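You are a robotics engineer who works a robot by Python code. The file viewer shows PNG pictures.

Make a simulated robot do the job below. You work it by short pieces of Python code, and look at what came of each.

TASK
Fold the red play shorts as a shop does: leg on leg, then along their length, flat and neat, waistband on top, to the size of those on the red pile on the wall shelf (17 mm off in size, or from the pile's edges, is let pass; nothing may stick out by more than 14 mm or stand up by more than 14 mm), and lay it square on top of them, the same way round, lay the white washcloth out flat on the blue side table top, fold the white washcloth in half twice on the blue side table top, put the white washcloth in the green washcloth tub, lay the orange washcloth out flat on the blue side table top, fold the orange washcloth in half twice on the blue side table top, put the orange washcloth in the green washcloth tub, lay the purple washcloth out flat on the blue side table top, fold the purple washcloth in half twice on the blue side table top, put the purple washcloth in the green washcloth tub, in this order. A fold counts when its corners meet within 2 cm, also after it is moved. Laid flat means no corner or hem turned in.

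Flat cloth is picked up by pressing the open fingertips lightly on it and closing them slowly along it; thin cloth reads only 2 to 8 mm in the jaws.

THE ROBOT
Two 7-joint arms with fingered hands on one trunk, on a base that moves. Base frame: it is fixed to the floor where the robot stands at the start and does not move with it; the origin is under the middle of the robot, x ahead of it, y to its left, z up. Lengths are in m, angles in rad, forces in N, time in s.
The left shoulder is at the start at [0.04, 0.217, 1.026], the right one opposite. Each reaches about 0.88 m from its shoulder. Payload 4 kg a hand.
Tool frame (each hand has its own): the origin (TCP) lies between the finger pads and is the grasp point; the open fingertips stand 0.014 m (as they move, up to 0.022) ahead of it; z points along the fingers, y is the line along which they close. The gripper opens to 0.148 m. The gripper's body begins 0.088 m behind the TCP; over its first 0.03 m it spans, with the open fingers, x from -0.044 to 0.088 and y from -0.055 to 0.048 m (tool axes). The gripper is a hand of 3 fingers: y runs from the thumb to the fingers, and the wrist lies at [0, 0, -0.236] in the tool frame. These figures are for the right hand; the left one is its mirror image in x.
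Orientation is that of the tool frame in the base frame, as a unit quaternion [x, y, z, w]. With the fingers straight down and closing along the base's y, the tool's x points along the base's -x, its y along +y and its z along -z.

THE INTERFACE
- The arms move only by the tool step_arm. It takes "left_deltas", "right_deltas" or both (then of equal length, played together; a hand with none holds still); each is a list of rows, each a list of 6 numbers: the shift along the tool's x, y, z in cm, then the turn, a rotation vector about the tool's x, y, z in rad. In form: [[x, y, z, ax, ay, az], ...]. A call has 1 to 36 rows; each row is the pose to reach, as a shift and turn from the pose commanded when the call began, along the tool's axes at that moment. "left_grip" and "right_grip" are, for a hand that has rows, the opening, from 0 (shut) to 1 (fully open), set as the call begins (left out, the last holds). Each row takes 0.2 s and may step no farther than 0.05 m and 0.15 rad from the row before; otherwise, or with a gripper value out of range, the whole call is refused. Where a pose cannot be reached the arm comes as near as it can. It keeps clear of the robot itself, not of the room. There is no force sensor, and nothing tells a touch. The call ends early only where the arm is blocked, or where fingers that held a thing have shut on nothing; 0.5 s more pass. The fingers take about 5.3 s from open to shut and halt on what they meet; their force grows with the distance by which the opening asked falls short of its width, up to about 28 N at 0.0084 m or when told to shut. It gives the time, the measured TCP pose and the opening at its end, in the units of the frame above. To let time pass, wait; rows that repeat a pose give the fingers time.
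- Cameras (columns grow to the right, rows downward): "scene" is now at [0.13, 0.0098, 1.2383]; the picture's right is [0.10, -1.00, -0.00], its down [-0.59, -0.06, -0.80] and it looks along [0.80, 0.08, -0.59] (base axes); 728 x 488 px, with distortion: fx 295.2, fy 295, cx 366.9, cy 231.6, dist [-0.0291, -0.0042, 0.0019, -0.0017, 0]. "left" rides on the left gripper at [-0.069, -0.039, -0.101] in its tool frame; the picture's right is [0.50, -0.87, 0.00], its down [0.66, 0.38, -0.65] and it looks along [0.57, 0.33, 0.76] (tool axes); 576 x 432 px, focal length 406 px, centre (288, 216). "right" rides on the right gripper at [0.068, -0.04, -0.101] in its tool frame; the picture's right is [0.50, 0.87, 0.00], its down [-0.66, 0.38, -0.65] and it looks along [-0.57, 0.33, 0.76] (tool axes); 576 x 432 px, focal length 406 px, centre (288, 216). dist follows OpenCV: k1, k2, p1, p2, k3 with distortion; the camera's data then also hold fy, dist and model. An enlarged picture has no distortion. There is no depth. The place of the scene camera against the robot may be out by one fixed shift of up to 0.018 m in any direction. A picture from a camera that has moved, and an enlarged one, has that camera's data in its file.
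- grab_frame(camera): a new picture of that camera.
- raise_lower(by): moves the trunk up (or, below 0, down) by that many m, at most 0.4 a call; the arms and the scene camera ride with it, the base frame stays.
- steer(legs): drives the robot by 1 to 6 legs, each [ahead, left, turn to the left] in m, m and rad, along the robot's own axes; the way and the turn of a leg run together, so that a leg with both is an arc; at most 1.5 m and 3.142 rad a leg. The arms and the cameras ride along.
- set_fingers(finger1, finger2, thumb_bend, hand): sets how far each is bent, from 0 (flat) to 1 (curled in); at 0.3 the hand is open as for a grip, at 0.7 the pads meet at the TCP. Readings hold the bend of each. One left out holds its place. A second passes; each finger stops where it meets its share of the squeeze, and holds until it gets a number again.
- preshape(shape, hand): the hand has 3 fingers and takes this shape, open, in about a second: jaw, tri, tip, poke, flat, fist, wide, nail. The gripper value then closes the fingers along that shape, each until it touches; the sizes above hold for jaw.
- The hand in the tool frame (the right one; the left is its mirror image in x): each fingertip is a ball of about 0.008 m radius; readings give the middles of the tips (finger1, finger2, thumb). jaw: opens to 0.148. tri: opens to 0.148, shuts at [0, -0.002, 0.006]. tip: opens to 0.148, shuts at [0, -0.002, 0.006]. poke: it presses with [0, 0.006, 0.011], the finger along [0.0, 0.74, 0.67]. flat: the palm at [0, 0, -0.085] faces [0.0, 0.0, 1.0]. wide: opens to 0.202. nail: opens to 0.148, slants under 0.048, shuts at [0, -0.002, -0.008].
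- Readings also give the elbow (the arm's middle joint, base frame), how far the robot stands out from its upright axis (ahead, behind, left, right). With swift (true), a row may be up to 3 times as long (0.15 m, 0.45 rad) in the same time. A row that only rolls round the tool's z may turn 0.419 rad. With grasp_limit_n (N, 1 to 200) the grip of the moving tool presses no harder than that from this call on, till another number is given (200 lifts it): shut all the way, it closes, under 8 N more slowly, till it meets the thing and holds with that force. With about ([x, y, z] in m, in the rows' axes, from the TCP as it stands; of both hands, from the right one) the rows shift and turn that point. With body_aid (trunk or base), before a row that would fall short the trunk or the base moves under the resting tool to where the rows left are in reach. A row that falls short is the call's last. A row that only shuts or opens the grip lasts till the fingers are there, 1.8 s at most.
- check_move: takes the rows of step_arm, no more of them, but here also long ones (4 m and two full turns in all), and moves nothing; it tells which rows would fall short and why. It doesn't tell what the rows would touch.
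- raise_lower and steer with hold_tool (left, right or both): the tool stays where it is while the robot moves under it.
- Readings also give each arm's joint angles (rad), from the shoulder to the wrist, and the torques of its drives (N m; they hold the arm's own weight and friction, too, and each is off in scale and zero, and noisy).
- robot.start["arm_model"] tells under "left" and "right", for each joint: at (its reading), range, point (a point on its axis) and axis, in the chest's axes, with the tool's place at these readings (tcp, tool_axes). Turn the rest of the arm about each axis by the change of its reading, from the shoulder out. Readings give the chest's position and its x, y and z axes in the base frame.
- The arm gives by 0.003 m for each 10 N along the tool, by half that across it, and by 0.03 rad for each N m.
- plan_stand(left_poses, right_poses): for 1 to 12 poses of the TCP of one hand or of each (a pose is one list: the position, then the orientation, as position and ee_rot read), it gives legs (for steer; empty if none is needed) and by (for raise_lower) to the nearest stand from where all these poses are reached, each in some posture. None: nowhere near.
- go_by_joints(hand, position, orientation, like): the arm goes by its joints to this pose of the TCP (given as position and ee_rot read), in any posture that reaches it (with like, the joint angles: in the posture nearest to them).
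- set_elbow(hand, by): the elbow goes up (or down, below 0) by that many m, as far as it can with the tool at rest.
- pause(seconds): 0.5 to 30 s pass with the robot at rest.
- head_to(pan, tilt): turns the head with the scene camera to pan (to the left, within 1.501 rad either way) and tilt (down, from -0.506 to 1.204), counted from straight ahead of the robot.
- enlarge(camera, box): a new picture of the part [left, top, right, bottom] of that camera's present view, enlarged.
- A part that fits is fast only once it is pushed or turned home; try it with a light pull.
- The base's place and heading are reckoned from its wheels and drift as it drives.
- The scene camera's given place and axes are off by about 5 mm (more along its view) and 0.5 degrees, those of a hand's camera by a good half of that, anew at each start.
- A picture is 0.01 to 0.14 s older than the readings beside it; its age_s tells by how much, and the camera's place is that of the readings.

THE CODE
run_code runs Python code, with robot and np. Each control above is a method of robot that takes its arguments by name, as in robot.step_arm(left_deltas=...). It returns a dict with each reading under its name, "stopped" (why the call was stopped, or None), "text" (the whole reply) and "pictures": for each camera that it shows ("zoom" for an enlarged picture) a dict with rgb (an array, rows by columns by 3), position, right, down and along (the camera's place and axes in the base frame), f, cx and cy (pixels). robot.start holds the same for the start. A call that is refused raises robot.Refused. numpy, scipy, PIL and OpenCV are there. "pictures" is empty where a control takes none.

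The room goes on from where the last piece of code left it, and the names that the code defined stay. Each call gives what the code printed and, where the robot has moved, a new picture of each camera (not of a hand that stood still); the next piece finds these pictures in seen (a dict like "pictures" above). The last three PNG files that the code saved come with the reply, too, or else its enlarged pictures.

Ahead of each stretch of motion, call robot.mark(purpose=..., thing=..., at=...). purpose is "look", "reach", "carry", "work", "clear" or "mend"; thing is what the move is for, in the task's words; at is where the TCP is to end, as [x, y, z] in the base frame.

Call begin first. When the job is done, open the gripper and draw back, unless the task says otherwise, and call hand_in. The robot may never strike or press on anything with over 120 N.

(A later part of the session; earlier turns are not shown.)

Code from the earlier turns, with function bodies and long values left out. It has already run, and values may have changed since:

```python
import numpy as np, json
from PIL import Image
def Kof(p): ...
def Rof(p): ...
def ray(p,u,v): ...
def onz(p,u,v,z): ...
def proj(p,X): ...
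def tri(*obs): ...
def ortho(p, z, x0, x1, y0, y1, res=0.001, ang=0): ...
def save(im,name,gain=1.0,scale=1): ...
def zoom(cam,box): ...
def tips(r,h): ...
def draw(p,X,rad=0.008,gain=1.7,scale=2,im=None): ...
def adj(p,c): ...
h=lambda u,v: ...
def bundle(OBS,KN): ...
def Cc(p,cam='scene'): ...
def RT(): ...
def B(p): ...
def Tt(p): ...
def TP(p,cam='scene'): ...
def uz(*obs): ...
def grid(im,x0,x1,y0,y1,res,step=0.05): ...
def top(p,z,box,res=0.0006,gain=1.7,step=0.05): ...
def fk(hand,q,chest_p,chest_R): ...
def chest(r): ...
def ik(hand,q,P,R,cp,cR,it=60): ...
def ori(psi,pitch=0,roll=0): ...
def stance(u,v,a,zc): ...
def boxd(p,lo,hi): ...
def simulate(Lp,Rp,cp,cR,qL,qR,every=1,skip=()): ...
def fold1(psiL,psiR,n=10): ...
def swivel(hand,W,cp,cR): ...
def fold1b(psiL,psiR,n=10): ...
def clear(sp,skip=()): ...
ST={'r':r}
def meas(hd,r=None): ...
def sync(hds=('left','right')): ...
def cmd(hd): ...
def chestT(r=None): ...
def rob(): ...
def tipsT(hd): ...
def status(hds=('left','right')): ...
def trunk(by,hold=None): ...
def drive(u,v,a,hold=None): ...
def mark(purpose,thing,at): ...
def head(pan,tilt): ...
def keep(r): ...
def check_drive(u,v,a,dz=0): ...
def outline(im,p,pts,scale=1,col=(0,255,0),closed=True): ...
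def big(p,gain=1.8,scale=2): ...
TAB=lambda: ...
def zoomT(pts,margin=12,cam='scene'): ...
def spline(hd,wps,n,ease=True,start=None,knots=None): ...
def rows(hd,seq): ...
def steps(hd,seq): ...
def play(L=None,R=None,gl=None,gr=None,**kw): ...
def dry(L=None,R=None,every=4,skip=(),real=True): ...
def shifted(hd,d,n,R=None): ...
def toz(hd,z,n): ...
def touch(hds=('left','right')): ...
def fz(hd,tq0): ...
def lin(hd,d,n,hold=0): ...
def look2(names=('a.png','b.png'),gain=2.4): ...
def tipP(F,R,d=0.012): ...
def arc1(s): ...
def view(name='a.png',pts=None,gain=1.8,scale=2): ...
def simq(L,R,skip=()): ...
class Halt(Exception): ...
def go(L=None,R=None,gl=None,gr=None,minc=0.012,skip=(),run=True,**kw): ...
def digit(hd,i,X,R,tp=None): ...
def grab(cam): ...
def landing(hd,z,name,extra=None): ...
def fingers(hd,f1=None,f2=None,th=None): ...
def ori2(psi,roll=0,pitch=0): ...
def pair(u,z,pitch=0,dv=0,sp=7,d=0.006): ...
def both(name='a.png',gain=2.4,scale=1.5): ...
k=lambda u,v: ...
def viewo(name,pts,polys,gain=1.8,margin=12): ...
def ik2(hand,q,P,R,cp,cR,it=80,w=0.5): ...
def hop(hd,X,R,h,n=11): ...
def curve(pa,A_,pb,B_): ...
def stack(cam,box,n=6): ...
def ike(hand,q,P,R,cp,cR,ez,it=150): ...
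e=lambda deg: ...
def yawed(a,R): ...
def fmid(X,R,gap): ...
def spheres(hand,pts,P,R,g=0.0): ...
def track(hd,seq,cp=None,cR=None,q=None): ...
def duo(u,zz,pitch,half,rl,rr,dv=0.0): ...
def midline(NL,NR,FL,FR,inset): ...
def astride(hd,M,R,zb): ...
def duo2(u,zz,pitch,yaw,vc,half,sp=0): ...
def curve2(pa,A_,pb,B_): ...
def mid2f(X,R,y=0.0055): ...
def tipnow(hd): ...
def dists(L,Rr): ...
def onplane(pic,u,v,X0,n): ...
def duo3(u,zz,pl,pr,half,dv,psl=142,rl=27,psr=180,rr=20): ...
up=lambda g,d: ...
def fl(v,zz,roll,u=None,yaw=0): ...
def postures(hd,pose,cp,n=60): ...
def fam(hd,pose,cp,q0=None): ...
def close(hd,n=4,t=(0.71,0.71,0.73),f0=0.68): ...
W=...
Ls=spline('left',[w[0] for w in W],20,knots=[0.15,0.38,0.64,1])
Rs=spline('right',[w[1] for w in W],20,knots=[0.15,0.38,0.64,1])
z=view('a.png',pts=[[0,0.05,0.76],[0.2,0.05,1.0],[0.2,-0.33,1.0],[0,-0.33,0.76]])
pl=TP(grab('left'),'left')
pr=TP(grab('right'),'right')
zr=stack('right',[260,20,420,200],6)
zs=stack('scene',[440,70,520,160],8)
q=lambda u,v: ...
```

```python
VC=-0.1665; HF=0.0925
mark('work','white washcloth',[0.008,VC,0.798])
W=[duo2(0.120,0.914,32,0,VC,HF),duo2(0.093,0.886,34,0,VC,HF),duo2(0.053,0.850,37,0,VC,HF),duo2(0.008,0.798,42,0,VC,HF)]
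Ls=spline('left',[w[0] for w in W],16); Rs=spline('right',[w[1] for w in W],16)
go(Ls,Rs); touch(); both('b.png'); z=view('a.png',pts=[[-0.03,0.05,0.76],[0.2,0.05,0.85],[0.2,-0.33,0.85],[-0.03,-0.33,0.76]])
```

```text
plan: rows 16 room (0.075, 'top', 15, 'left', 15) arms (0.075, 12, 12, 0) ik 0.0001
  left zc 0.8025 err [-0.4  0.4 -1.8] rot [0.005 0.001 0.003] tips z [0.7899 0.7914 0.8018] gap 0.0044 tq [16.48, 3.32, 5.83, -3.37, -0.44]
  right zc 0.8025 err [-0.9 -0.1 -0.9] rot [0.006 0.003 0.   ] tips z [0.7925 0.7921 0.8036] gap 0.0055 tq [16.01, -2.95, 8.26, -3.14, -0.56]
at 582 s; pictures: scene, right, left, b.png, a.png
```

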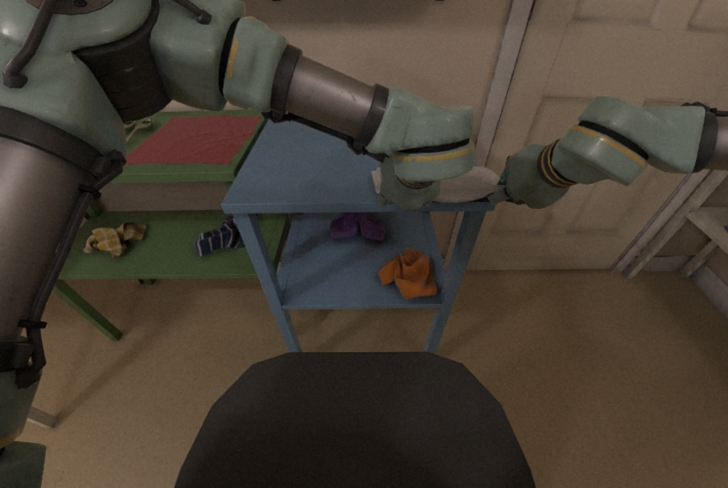

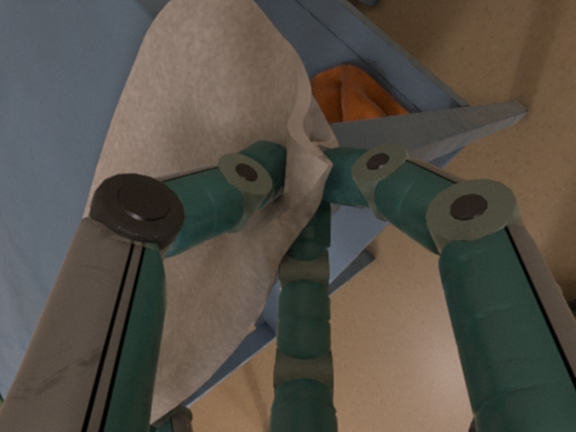

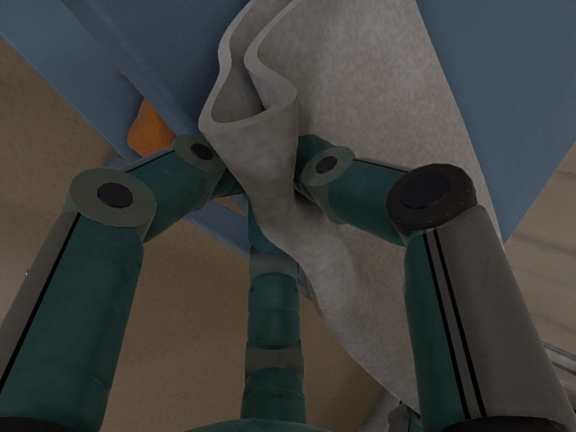

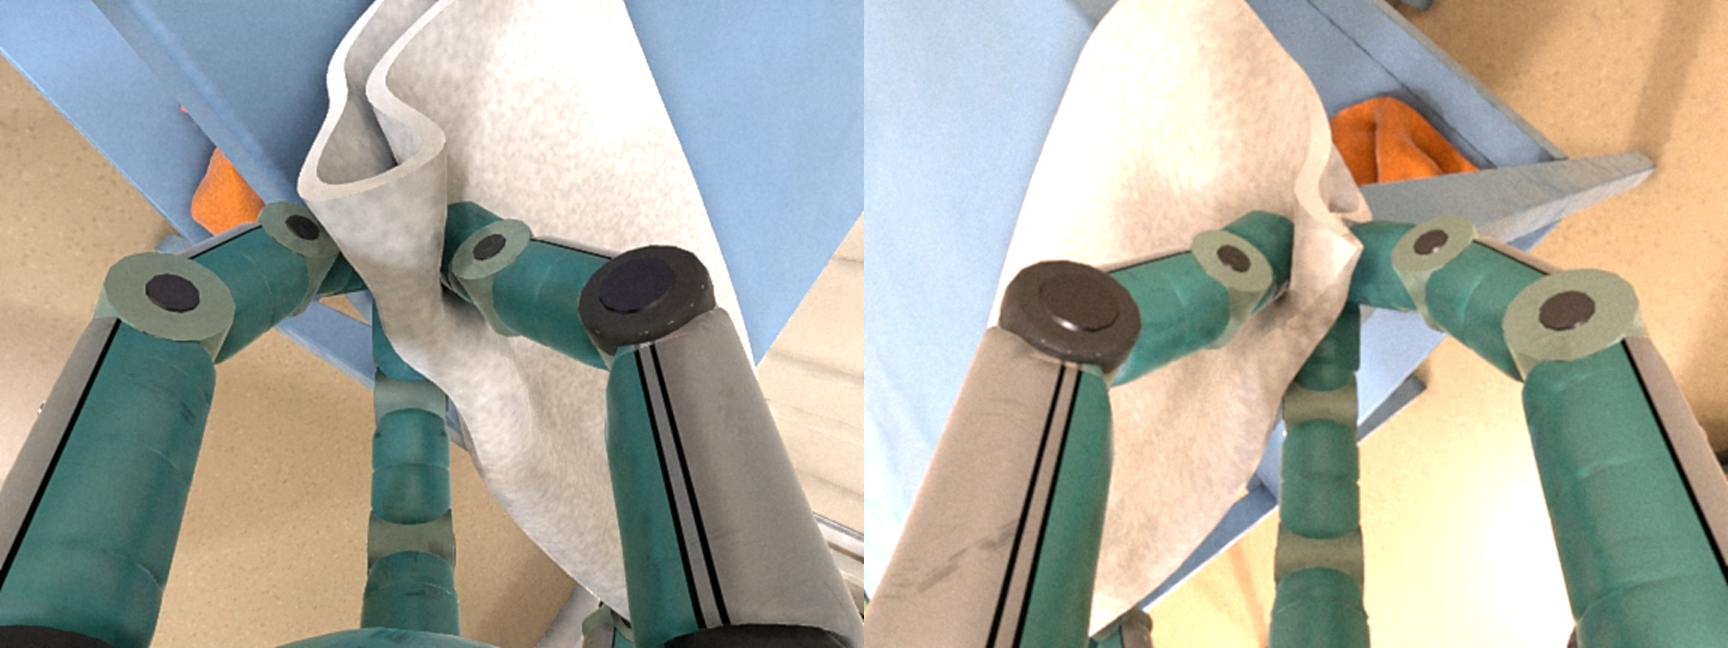

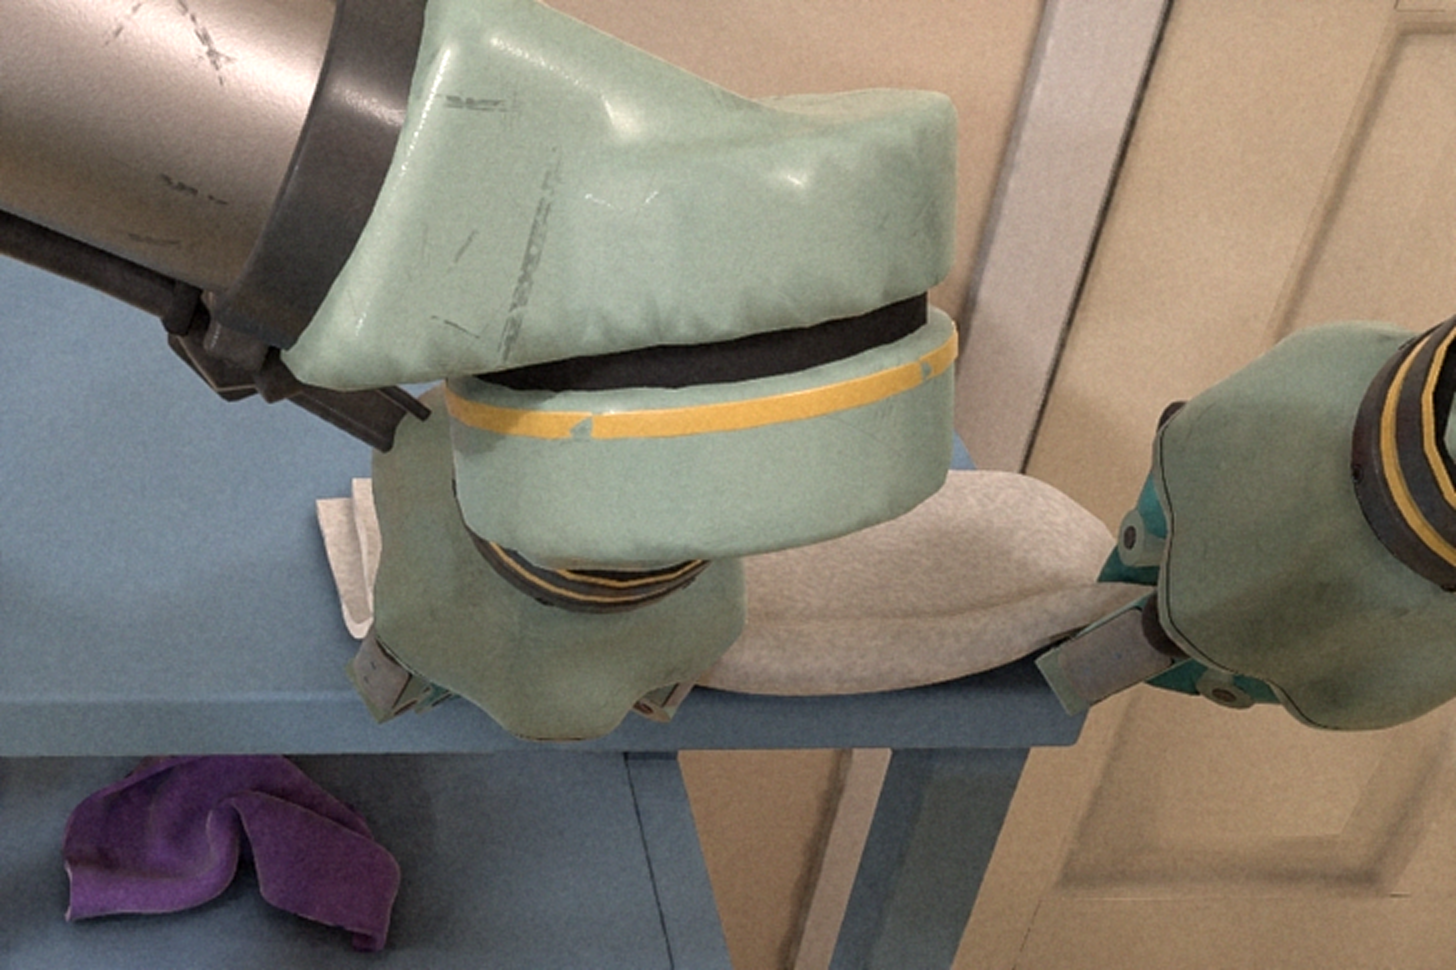

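```python
mark('clear','white washcloth',[-0.04,VC,0.80])
fingers('left',0.68,0.68,0.52); fingers('right',0.68,0.68,0.52)
print(tipsT('left'),tipsT('right'))
R42=ori(180,42)
Ls=spline('left',[mid2f([-0.016,VC+HF,0.7895],R42),mid2f([-0.038,VC+HF,0.790],R42),mid2f([-0.05,-0.05,0.84],ori2(180,-6,36)),mid2f([-0.01,0.06,0.91],ori2(180,-20,25))],18,knots=[0.2,0.36,0.62,1])
Rs=spline('right',[mid2f([-0.016,VC-HF,0.786],R42),mid2f([-0.038,VC-HF-0.003,0.782],R42),mid2f([-0.05,-0.33,0.79],yawed(35,ori(180,46))),mid2f([0.03,-0.385,0.80],yawed(78,ori(180,54)))],18,knots=[0.2,0.36,0.62,1])
go(Ls,Rs); status(); both('b.png'); z=view('a.png',pts=[[-0.03,0.05,0.76],[0.2,0.05,0.85],[0.2,-0.33,0.85],[-0.03,-0.33,0.76]])
```

```text
[[ 0.0031 -0.0637  0.7932]
 [ 0.0035 -0.0838  0.7922]
 [ 0.0388 -0.0735  0.8243]] [[ 0.0033 -0.2693  0.7931]
 [ 0.0023 -0.2495  0.7928]
 [ 0.0375 -0.2587  0.8246]]
plan: rows 18 room (0.076, 'top', 15, 'left', 0) arms (0.075, 12, 12, 0) ik 0.0002
left tcp [-0.0082  0.0618  0.9167] err mm [-0.8 -0.2 -0.7] rot 0.004 gap 0.033 bend [0.68, 0.68, 0.52] 
   q [2.124, 0.572, -1.641, 1.763, -1.761, 1.447, 0.747] elb [-0.227  0.39   1.068] (0.186, 'top', 15)
right tcp [ 0.0292 -0.387   0.8069] err mm [-0.4 -0.4 -1.1] rot 0.007 gap 0.033 bend [0.68, 0.68, 0.52] 
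   q [1.871, 0.962, -2.046, 0.848, -0.918, 1.82, -2.169] elb [-0.284 -0.499  0.954] (0.189, 'top', 15)
arms 0.431 t 587.8 chest z 0.8988 robot [-0.543   0.0071 -0.007 ] stopped None
at 588 s; pictures: scene, right, left, b.png, a.png
```

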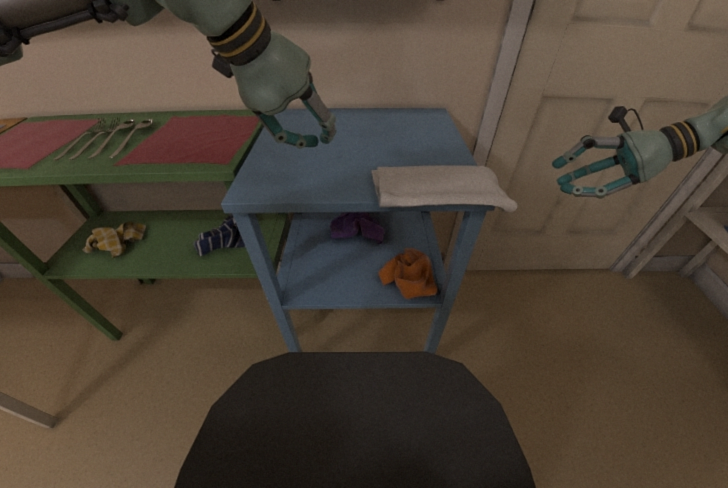

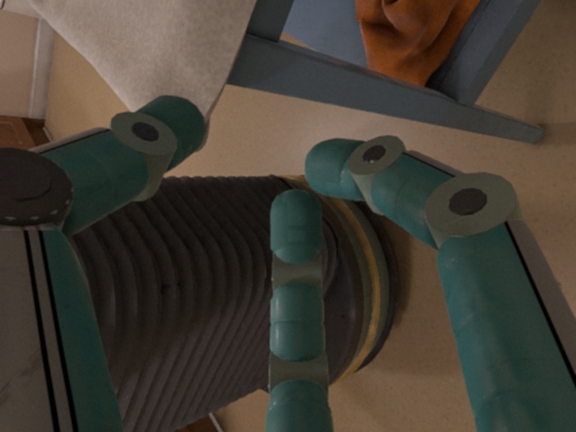

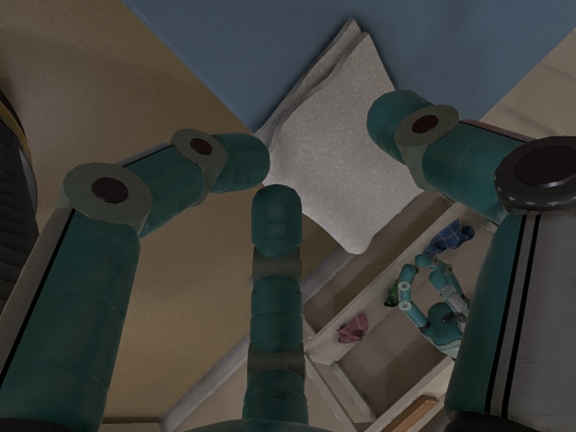

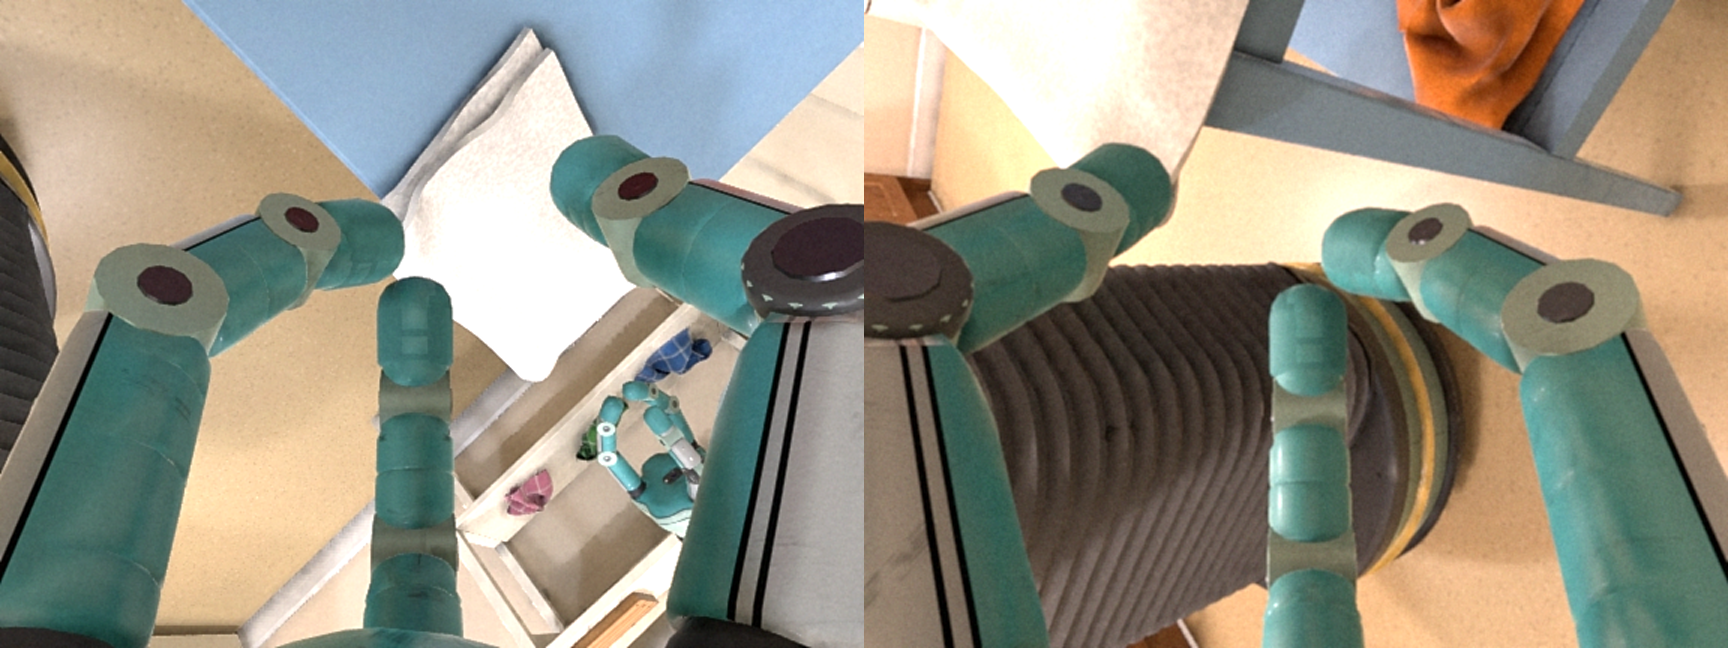

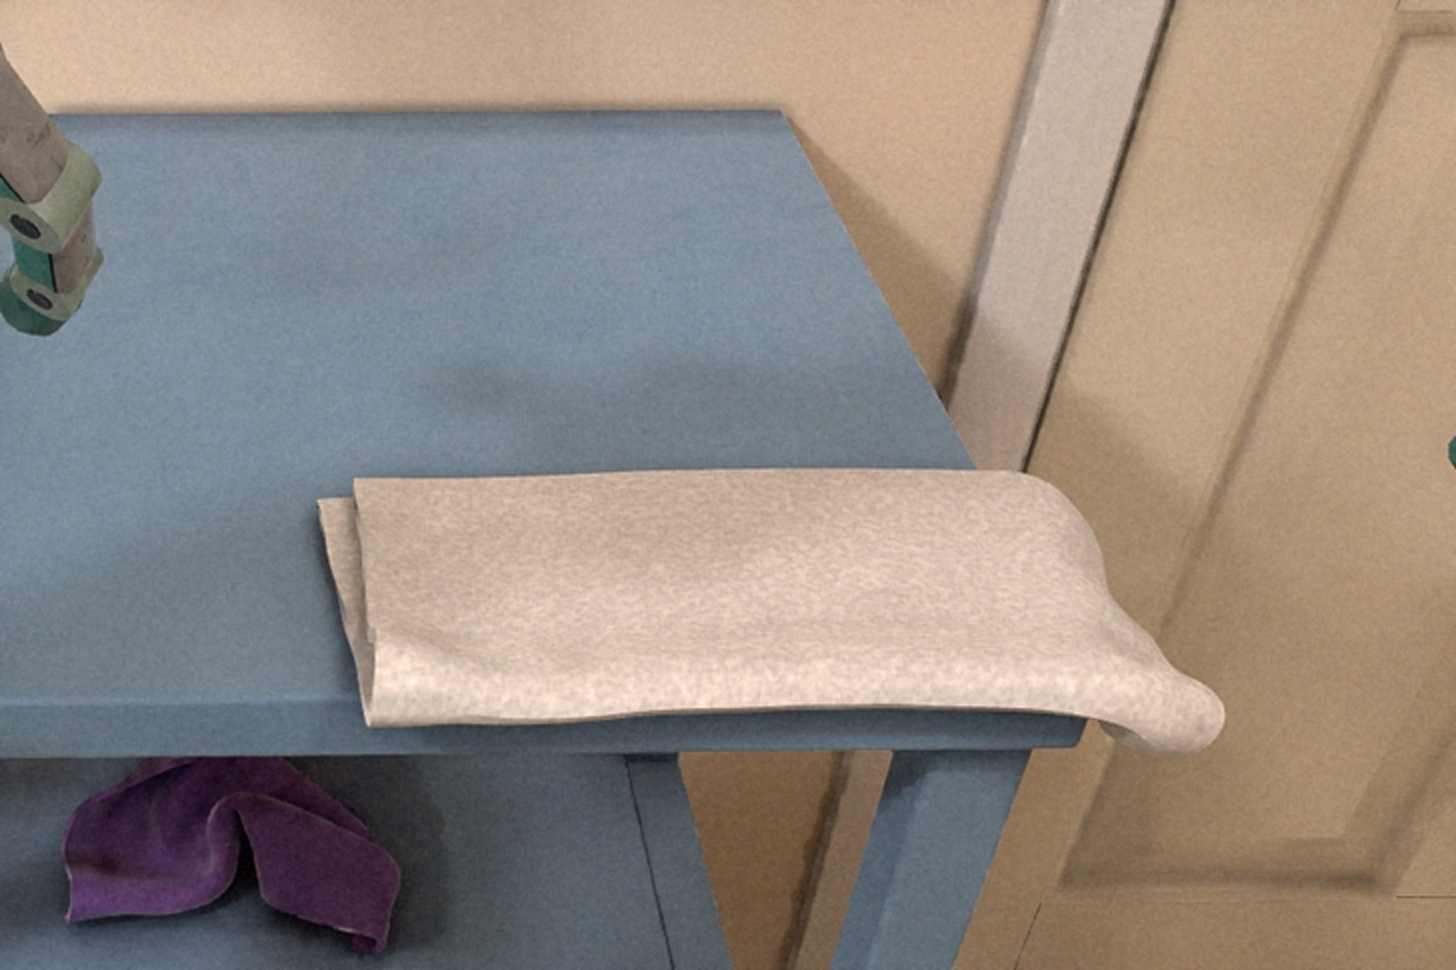

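```python
pl=TP(grab('left'),'left'); pr=TP(grab('right'),'right')
BL=tri((z,*h(318,500)),(pl,*k(529,30))); TL=tri((z,*h(355,479)),(pl,*k(551,51))); print('bottom',BL,'top',TL)
for p_ in[(370,726),(600,718),(850,708),(1080,718)]: print(onz(z,*h(*p_),0.785))
for p_ in[(500,478),(700,469),(950,470)]: print(onz(z,*h(*p_),0.789))
print('tube R',tri((z,*h(1222,720)),(pl,*k(540,378))))
Image.fromarray(top(z,0.787,(-0.05,0.17,-0.33,0.03),0.0004)).save('c.png')
```

```text
bottom (array([ 0.1007, -0.0229,  0.7829]), [0.0002, 0.0002]) top (array([ 0.1033, -0.0353,  0.7892]), [0.0002, 0.0002])
[-0.0222 -0.0351  0.785 ]
[-0.0195 -0.1011  0.785 ]
[-0.0158 -0.1738  0.785 ]
[-0.0213 -0.2385  0.785 ]
[ 0.1039 -0.0839  0.789 ]
[ 0.1087 -0.1517  0.789 ]
[ 0.1069 -0.2355  0.789 ]
tube R (array([-0.0077, -0.289 ,  0.7739]), [0.0009, 0.0009])
at 588 s; pictures: c.png
```

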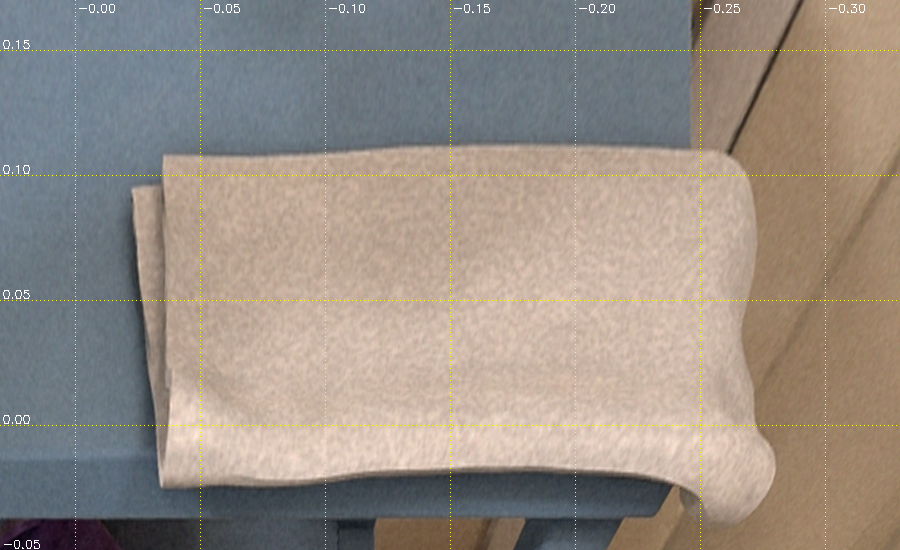

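```python
tp=np.array(ST['r']['left_fingertips']); print(tp)
from scipy.optimize import brentq
def lev(roll):
    f=lambda p:(ori2(180,roll,p)@tp[0])[2]-(ori2(180,roll,p)@tp[2])[2]
    return ori2(180,roll,brentq(f,-20,20))
Rd=lev(-22); print(np.round((Rd@tp.T).T,4))
def thumb_at(X): return (np.array(X,float)-Rd@tp[2],Rd)
Ls=spline('left',[thumb_at([0.085,-0.045,0.835]),thumb_at([0.091,-0.058,0.803])],12)
print(track('left',Ls)); go(Ls,None,run=False)
```

```text
[[-0.0098  0.0055  0.0053]
 [ 0.0103  0.0059  0.0062]
 [-0.0001 -0.0418  0.006 ]]
[[-0.006   0.0071 -0.0082]
 [-0.006  -0.0119 -0.0015]
 [ 0.0414 -0.0022 -0.0082]]
(np.float64(0.0002), (0.46, 2), (0.079, 'top', 18), array([ 1.85,  0.06, -1.71,  0.85, -1.49,  1.71,  0.27]), array([-0.15,  0.21,  1.  ]))
plan: rows 12 room (0.079, 'top', 18, 'left', 11) arms (0.3, 17, 17, 11) ik 0.0002
at 588 s; pictures: scene
```

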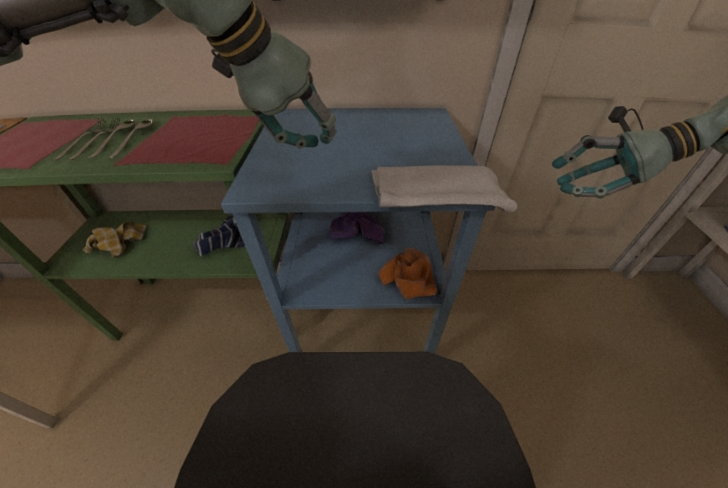

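```python
mark('work','white washcloth',[0.048,-0.044,0.80])
Ls=spline('left',[thumb_at([0.08,-0.045,0.835]),thumb_at([0.088,-0.064,0.803])],12)+[thumb_at([0.088,-0.064,zz]) for zz in(0.7995,0.7968)]+[thumb_at([0.088,vv,0.7968]) for vv in(-0.0615,-0.058,-0.0545)]
go(Ls,None); touch(['left']); print(tipsT('left'))
pts=[[-0.03,0.05,0.76],[0.2,0.05,0.85],[0.2,-0.33,0.85],[-0.03,-0.33,0.76]]
z=view('a.png',pts=pts); both('b.png',gain=2.0)
```

```text
plan: rows 17 room (0.073, 'top', 18, 'left', 13) arms (0.293, 17, 17, 11) ik 0.0002
  left zc 0.8050 err [-0.1  0.5 -1.5] rot [-0.001 -0.001 -0.002] tips z [0.7946 0.802  0.7953] gap 0.0328 tq [19.81, 1.11, 5.3, -1.48, 0.07]
[[ 0.0397 -0.0458  0.7946]
 [ 0.0405 -0.0637  0.802 ]
 [ 0.0879 -0.0541  0.7953]]
at 592 s; pictures: scene, left, a.png, b.png
```

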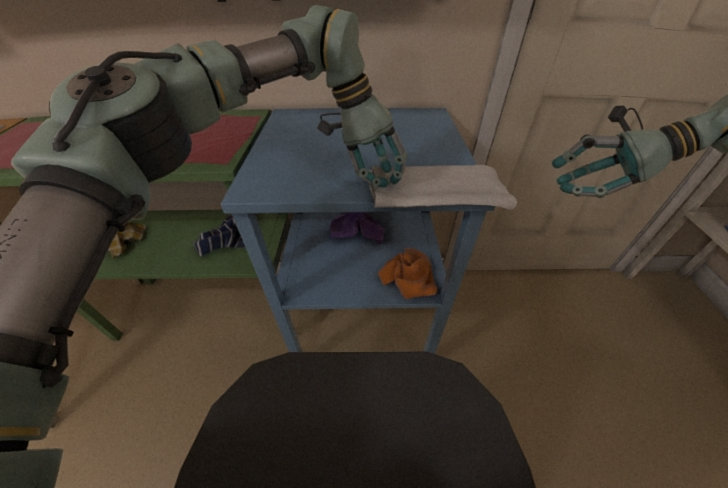

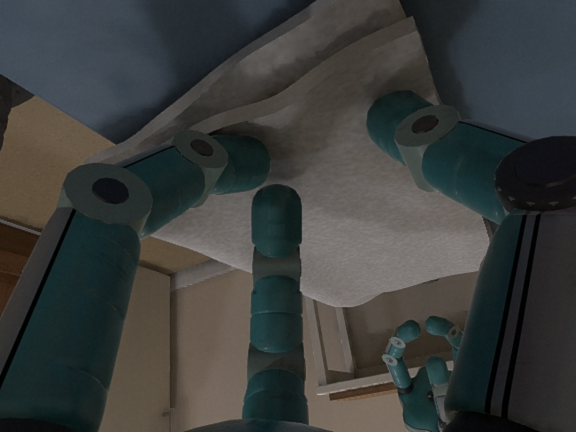

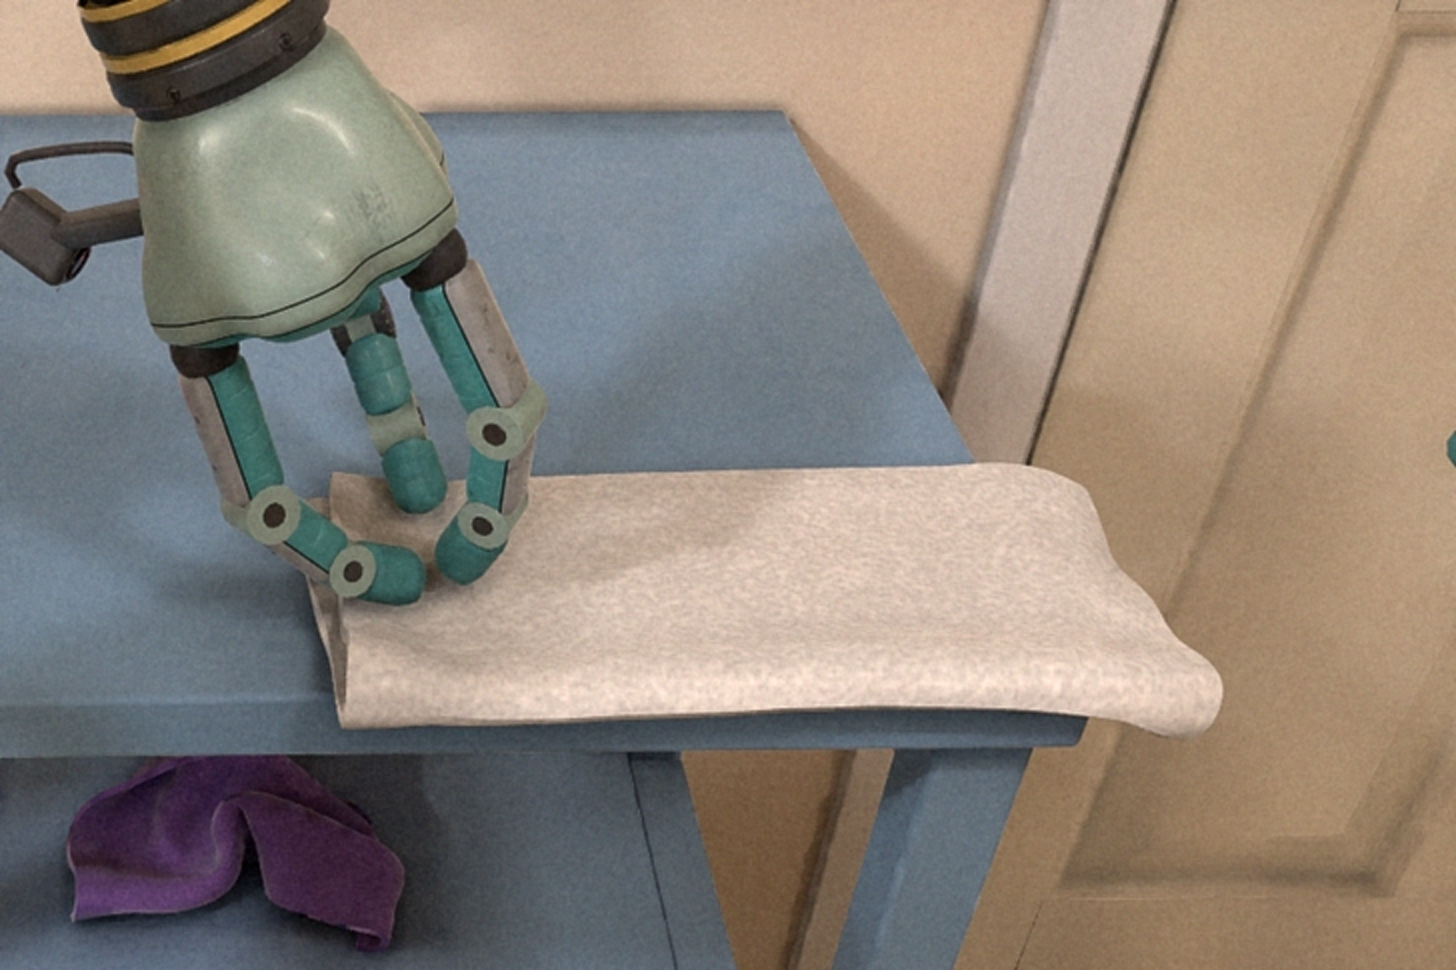

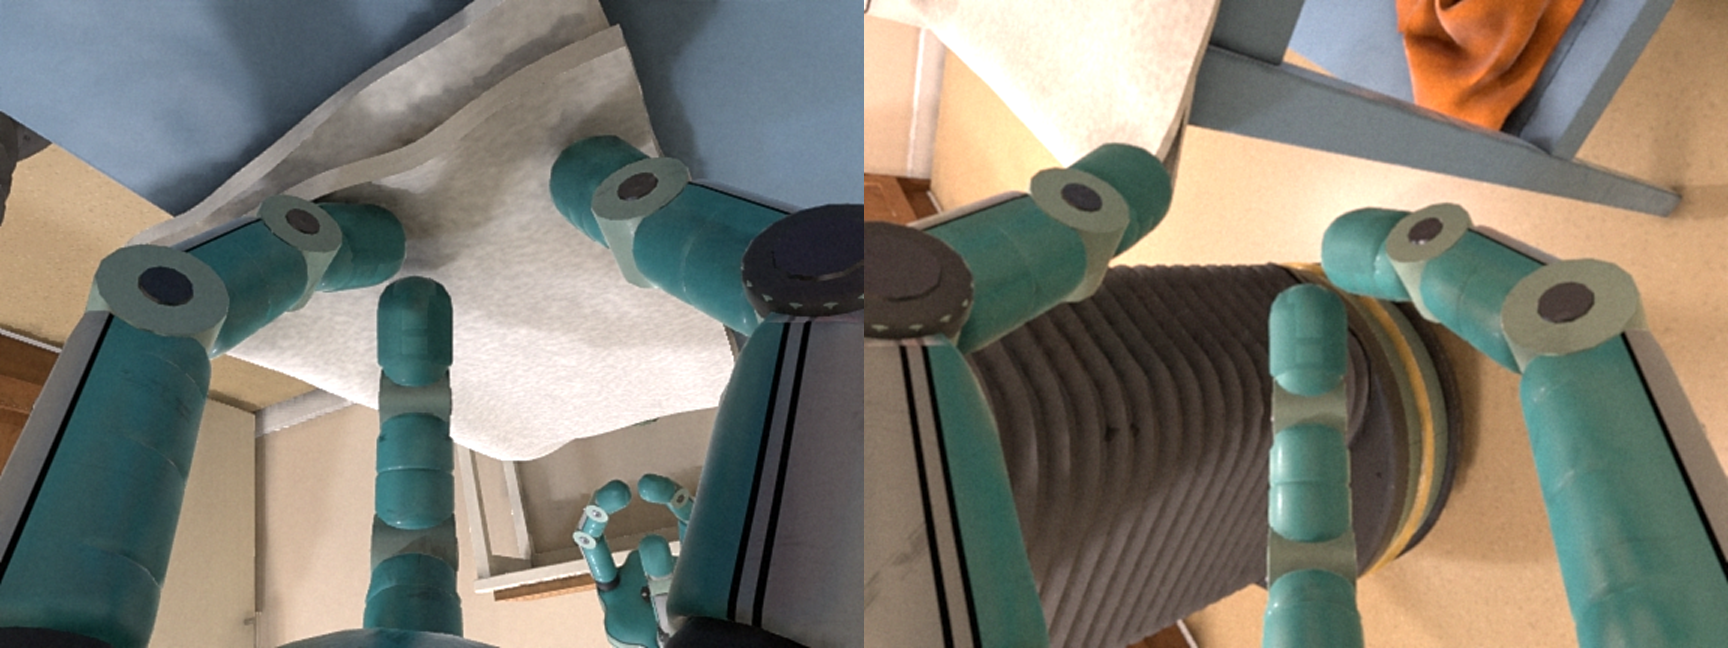

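```python
print([np.round(onz(z,*h(*p_),0.785),4) for p_ in[(342,726),(460,724),(1000,712),(1100,722),(1222,690)]])
VL,VR=-0.062,-0.246
RP=ori(165,45)
mark('mend','white washcloth',[-0.012,VL,0.79])
fingers('right',0.68,0.68,0.44)
P0,R0=cmd('left')
Ls=spline('left',[(P0+[0,0,0.022],R0),mid2f([-0.02,VL+0.005,0.835],ori2(172,-10,25)),mid2f([-0.056,VL,0.79],ori(166,43)),mid2f([-0.05,VL,0.7745],RP)],16,knots=[0.17,0.5,0.85,1])
Rs=spline('right',[mid2f([-0.05,-0.33,0.79],yawed(35,ori(176,46))),mid2f([-0.056,VR-0.012,0.775],ori(168,45)),mid2f([-0.046,VR,0.768],RP)],16,knots=[0.45,0.85,1])
print(track('left',Ls),track('right',Rs)); go(Ls,Rs,run=False)
```

```text
[array([-0.0226, -0.0263,  0.785 ]), array([-0.0222, -0.06  ,  0.785 ]), array([-0.0189, -0.2159,  0.785 ]), array([-0.0238, -0.2432,  0.785 ]), array([-0.0095, -0.2837,  0.785 ])]
(np.float64(0.0001), (0.35, 2), (0.076, 'top', 18), array([ 2.18, -0.05, -2.01,  2.  , -2.36,  1.51,  1.44]), array([-0.2 ,  0.17,  1.1 ])) (np.float64(0.0001), (0.08, 4), (0.095, 'top', 15), array([ 2.17,  0.96, -2.15,  2.41, -2.62,  1.41,  1.46]), array([-0.31, -0.5 ,  1.02]))
plan: rows 16 room (0.076, 'top', 18, 'left', 0) arms (0.074, 12, 12, 15) ik 0.0002
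at 593 s; pictures: scene, right
```

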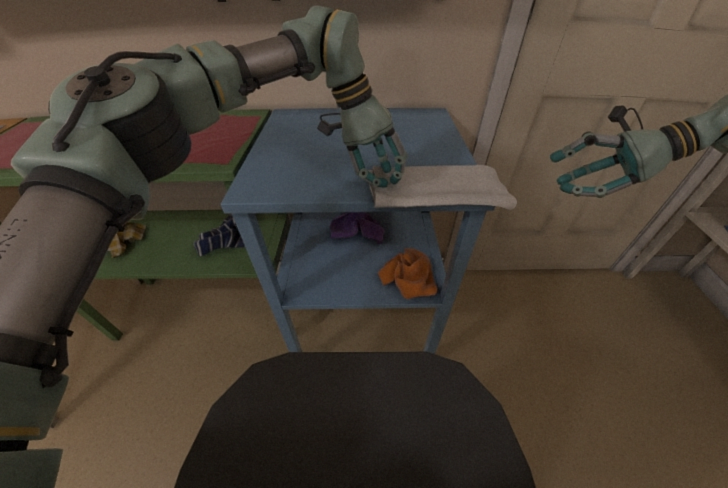

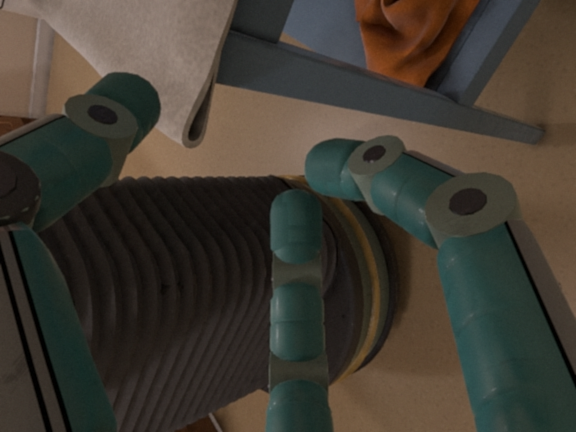

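```python
Ls=spline('left',[(P0+[0,0,0.022],R0),mid2f([-0.02,VL+0.005,0.835],ori2(172,-10,25)),mid2f([-0.052,VL,0.787],RP)],14,knots=[0.2,0.58,1])
Rs=spline('right',[mid2f([-0.045,-0.33,0.79],yawed(35,ori(176,46))),mid2f([-0.050,VR-0.012,0.777],ori(168,45)),mid2f([-0.046,VR,0.770],RP)],14,knots=[0.45,0.88,1])
go(Ls,Rs); fingers('left',0.68,0.68,0.44)
Ls=spline('left',[mid2f([-0.036,VL,0.769],RP),mid2f([-0.017,VL,0.768],RP),mid2f([-0.0145,VL,0.781],RP),mid2f([-0.009,VL,0.7915],RP)],10,knots=[0.25,0.5,0.75,1])
Rs=spline('right',[mid2f([-0.034,VR,0.765],RP),mid2f([-0.017,VR,0.766],RP),mid2f([-0.0145,VR,0.781],RP),mid2f([-0.009,VR,0.7915],RP)],10,knots=[0.25,0.5,0.75,1])
go(Ls,Rs); touch(); print(tipsT('left'),tipsT('right')); both('b.png',gain=2.0)
```

```text
Traceback (most recent call last):
  File "code249", line 3, in <module>
    go(Ls,Rs); fingers('left',0.68,0.68,0.44)
    ~~^^^^^^^
  File "code35", line 19, in go
    if st[0]>0.0499 or st[1]>0.1499: raise Halt('step too long %s %s'%(hd,st))
                                     ^^^^^^^^^^^^^^^^^^^^^^^^^^^^^^^^^^^^^^^^^
Halt: step too long right (np.float64(0.0209), 0.15)
at 593 s; pictures: none, as the robot has not moved
```

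```python
Ls=spline('left',[(P0+[0,0,0.022],R0),mid2f([-0.02,VL+0.005,0.835],ori2(172,-10,25)),mid2f([-0.052,VL,0.787],RP)],16,knots=[0.2,0.58,1])
Rs=spline('right',[mid2f([-0.045,-0.33,0.79],yawed(35,ori(176,46))),mid2f([-0.050,VR-0.012,0.777],ori(168,45)),mid2f([-0.046,VR,0.770],RP)],16,knots=[0.45,0.88,1])
go(Ls,Rs); fingers('left',0.68,0.68,0.44)
Ls=spline('left',[mid2f([-0.036,VL,0.769],RP),mid2f([-0.017,VL,0.768],RP),mid2f([-0.0145,VL,0.781],RP),mid2f([-0.009,VL,0.7915],RP)],10,knots=[0.25,0.5,0.75,1])
Rs=spline('right',[mid2f([-0.034,VR,0.765],RP),mid2f([-0.017,VR,0.766],RP),mid2f([-0.0145,VR,0.781],RP),mid2f([-0.009,VR,0.7915],RP)],10,knots=[0.25,0.5,0.75,1])
go(Ls,Rs); touch(); print(tipsT('left'),tipsT('right')); both('b.png',gain=2.0)
```

```text
plan: rows 16 room (0.075, 'top', 18, 'left', 0) arms (0.075, 12, 12, 15) ik 0.0002
plan: rows 10 room (0.069, 'top', 15, 'right', 4) arms (0.074, 12, 12, 1) ik 0.0002
  left zc 0.7995 err [-0.9  0.6 -1.7] rot [ 0.004  0.003 -0.002] tips z [0.7916 0.7875 0.8325] gap 0.0473 tq [15.52, 3.69, 5.34, -3.51, -0.54]
  right zc 0.7995 err [-0.9 -0.5 -0.6] rot [-0.002 -0.001  0.003] tips z [0.7887 0.7938 0.8336] gap 0.0469 tq [16.48, -2.36, 8.08, -2.67, -0.56]
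[[-0.0082 -0.052   0.7916]
 [-0.012  -0.0712  0.7875]
 [ 0.0316 -0.0776  0.8325]] [[-0.0114 -0.2565  0.7887]
 [-0.008  -0.2371  0.7938]
 [ 0.0317 -0.2621  0.8336]]
at 600 s; pictures: scene, right, left, b.png
```

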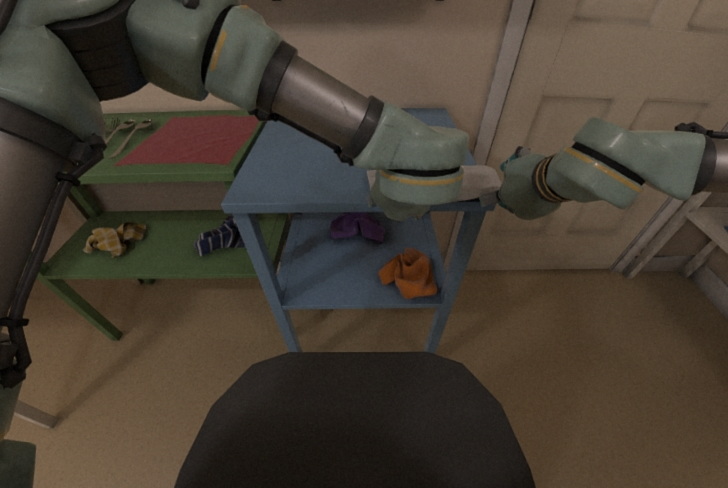

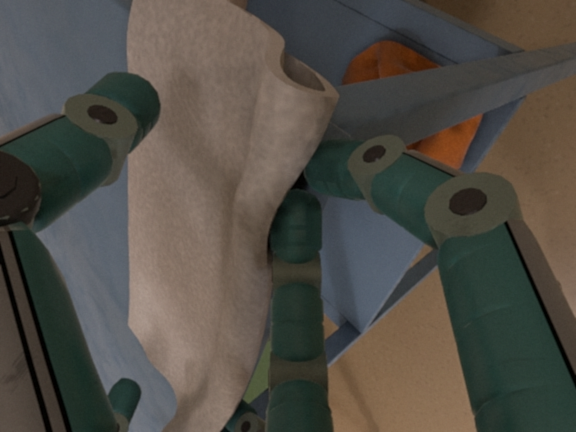

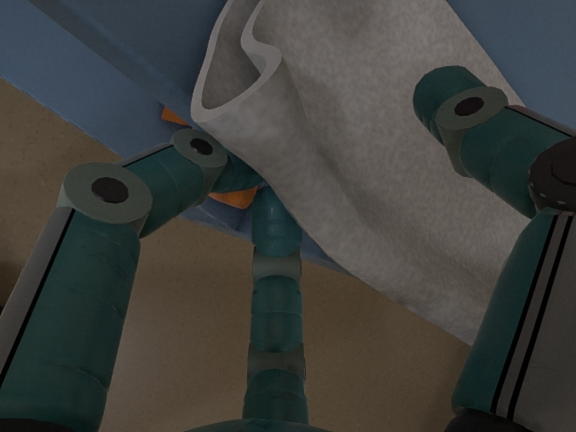

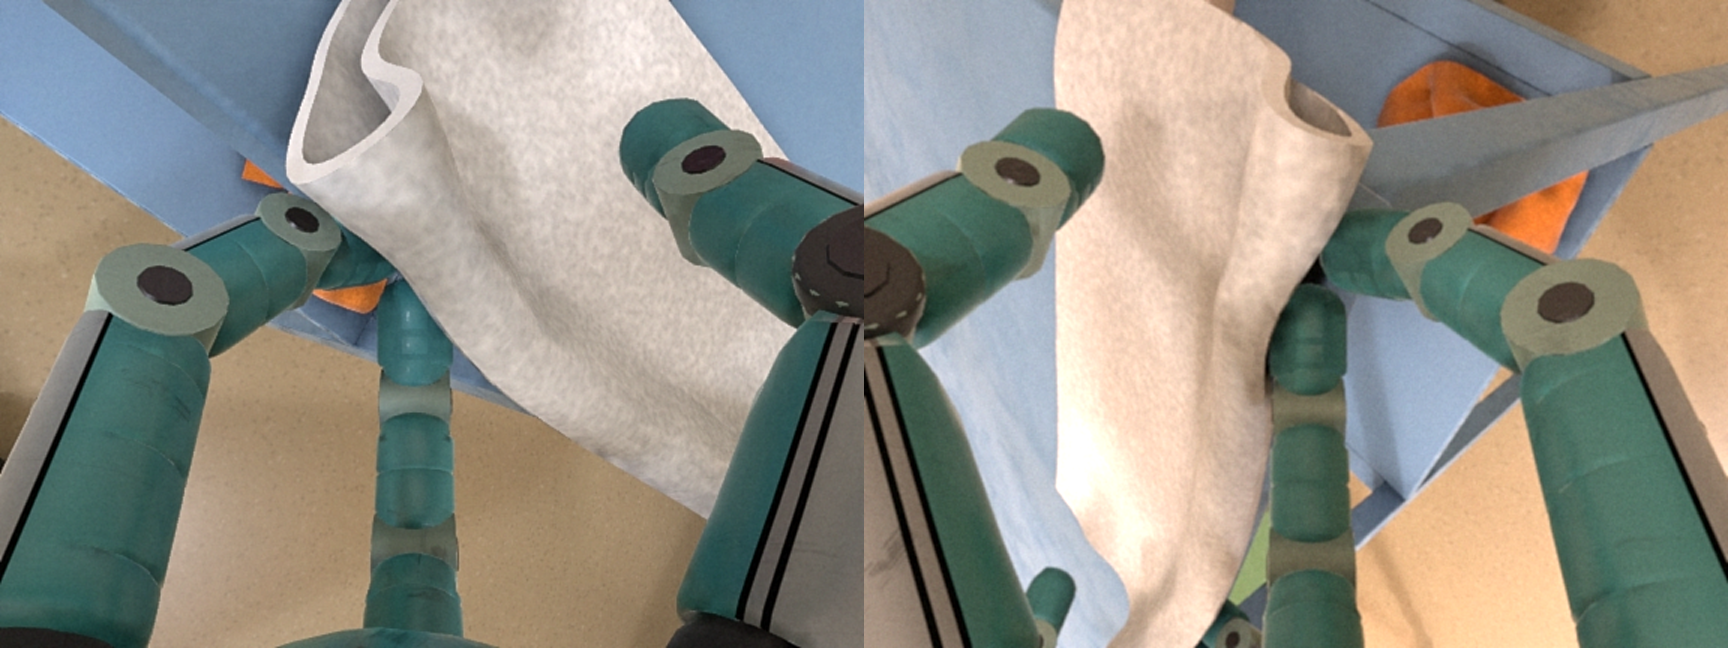

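```python
for hd in('left','right'):
    fingers(hd,0.70,0.70,0.73); print(hd,ST['r'][hd+'_bend'],ST['r'][hd+'_finger_gap'])
touch(); both('b.png',gain=2.0)
```

```text
left [0.69, 0.69, 0.69] 0.0044
right [0.67, 0.69, 0.69] 0.0066
  left zc 0.7995 err [-0.8  0.6 -1.9] rot [ 0.004  0.003 -0.002] tips z [0.7894 0.7873 0.7998] gap 0.0044 tq [15.71, 3.2, 5.29, -3.26, -0.46]
  right zc 0.7995 err [-0.8 -0.5 -0.7] rot [-0.002 -0.001  0.003] tips z [0.7868 0.7906 0.8026] gap 0.0066 tq [15.84, -2.8, 8.08, -2.63, -0.62]
at 603 s; pictures: scene, right, left, b.png
```

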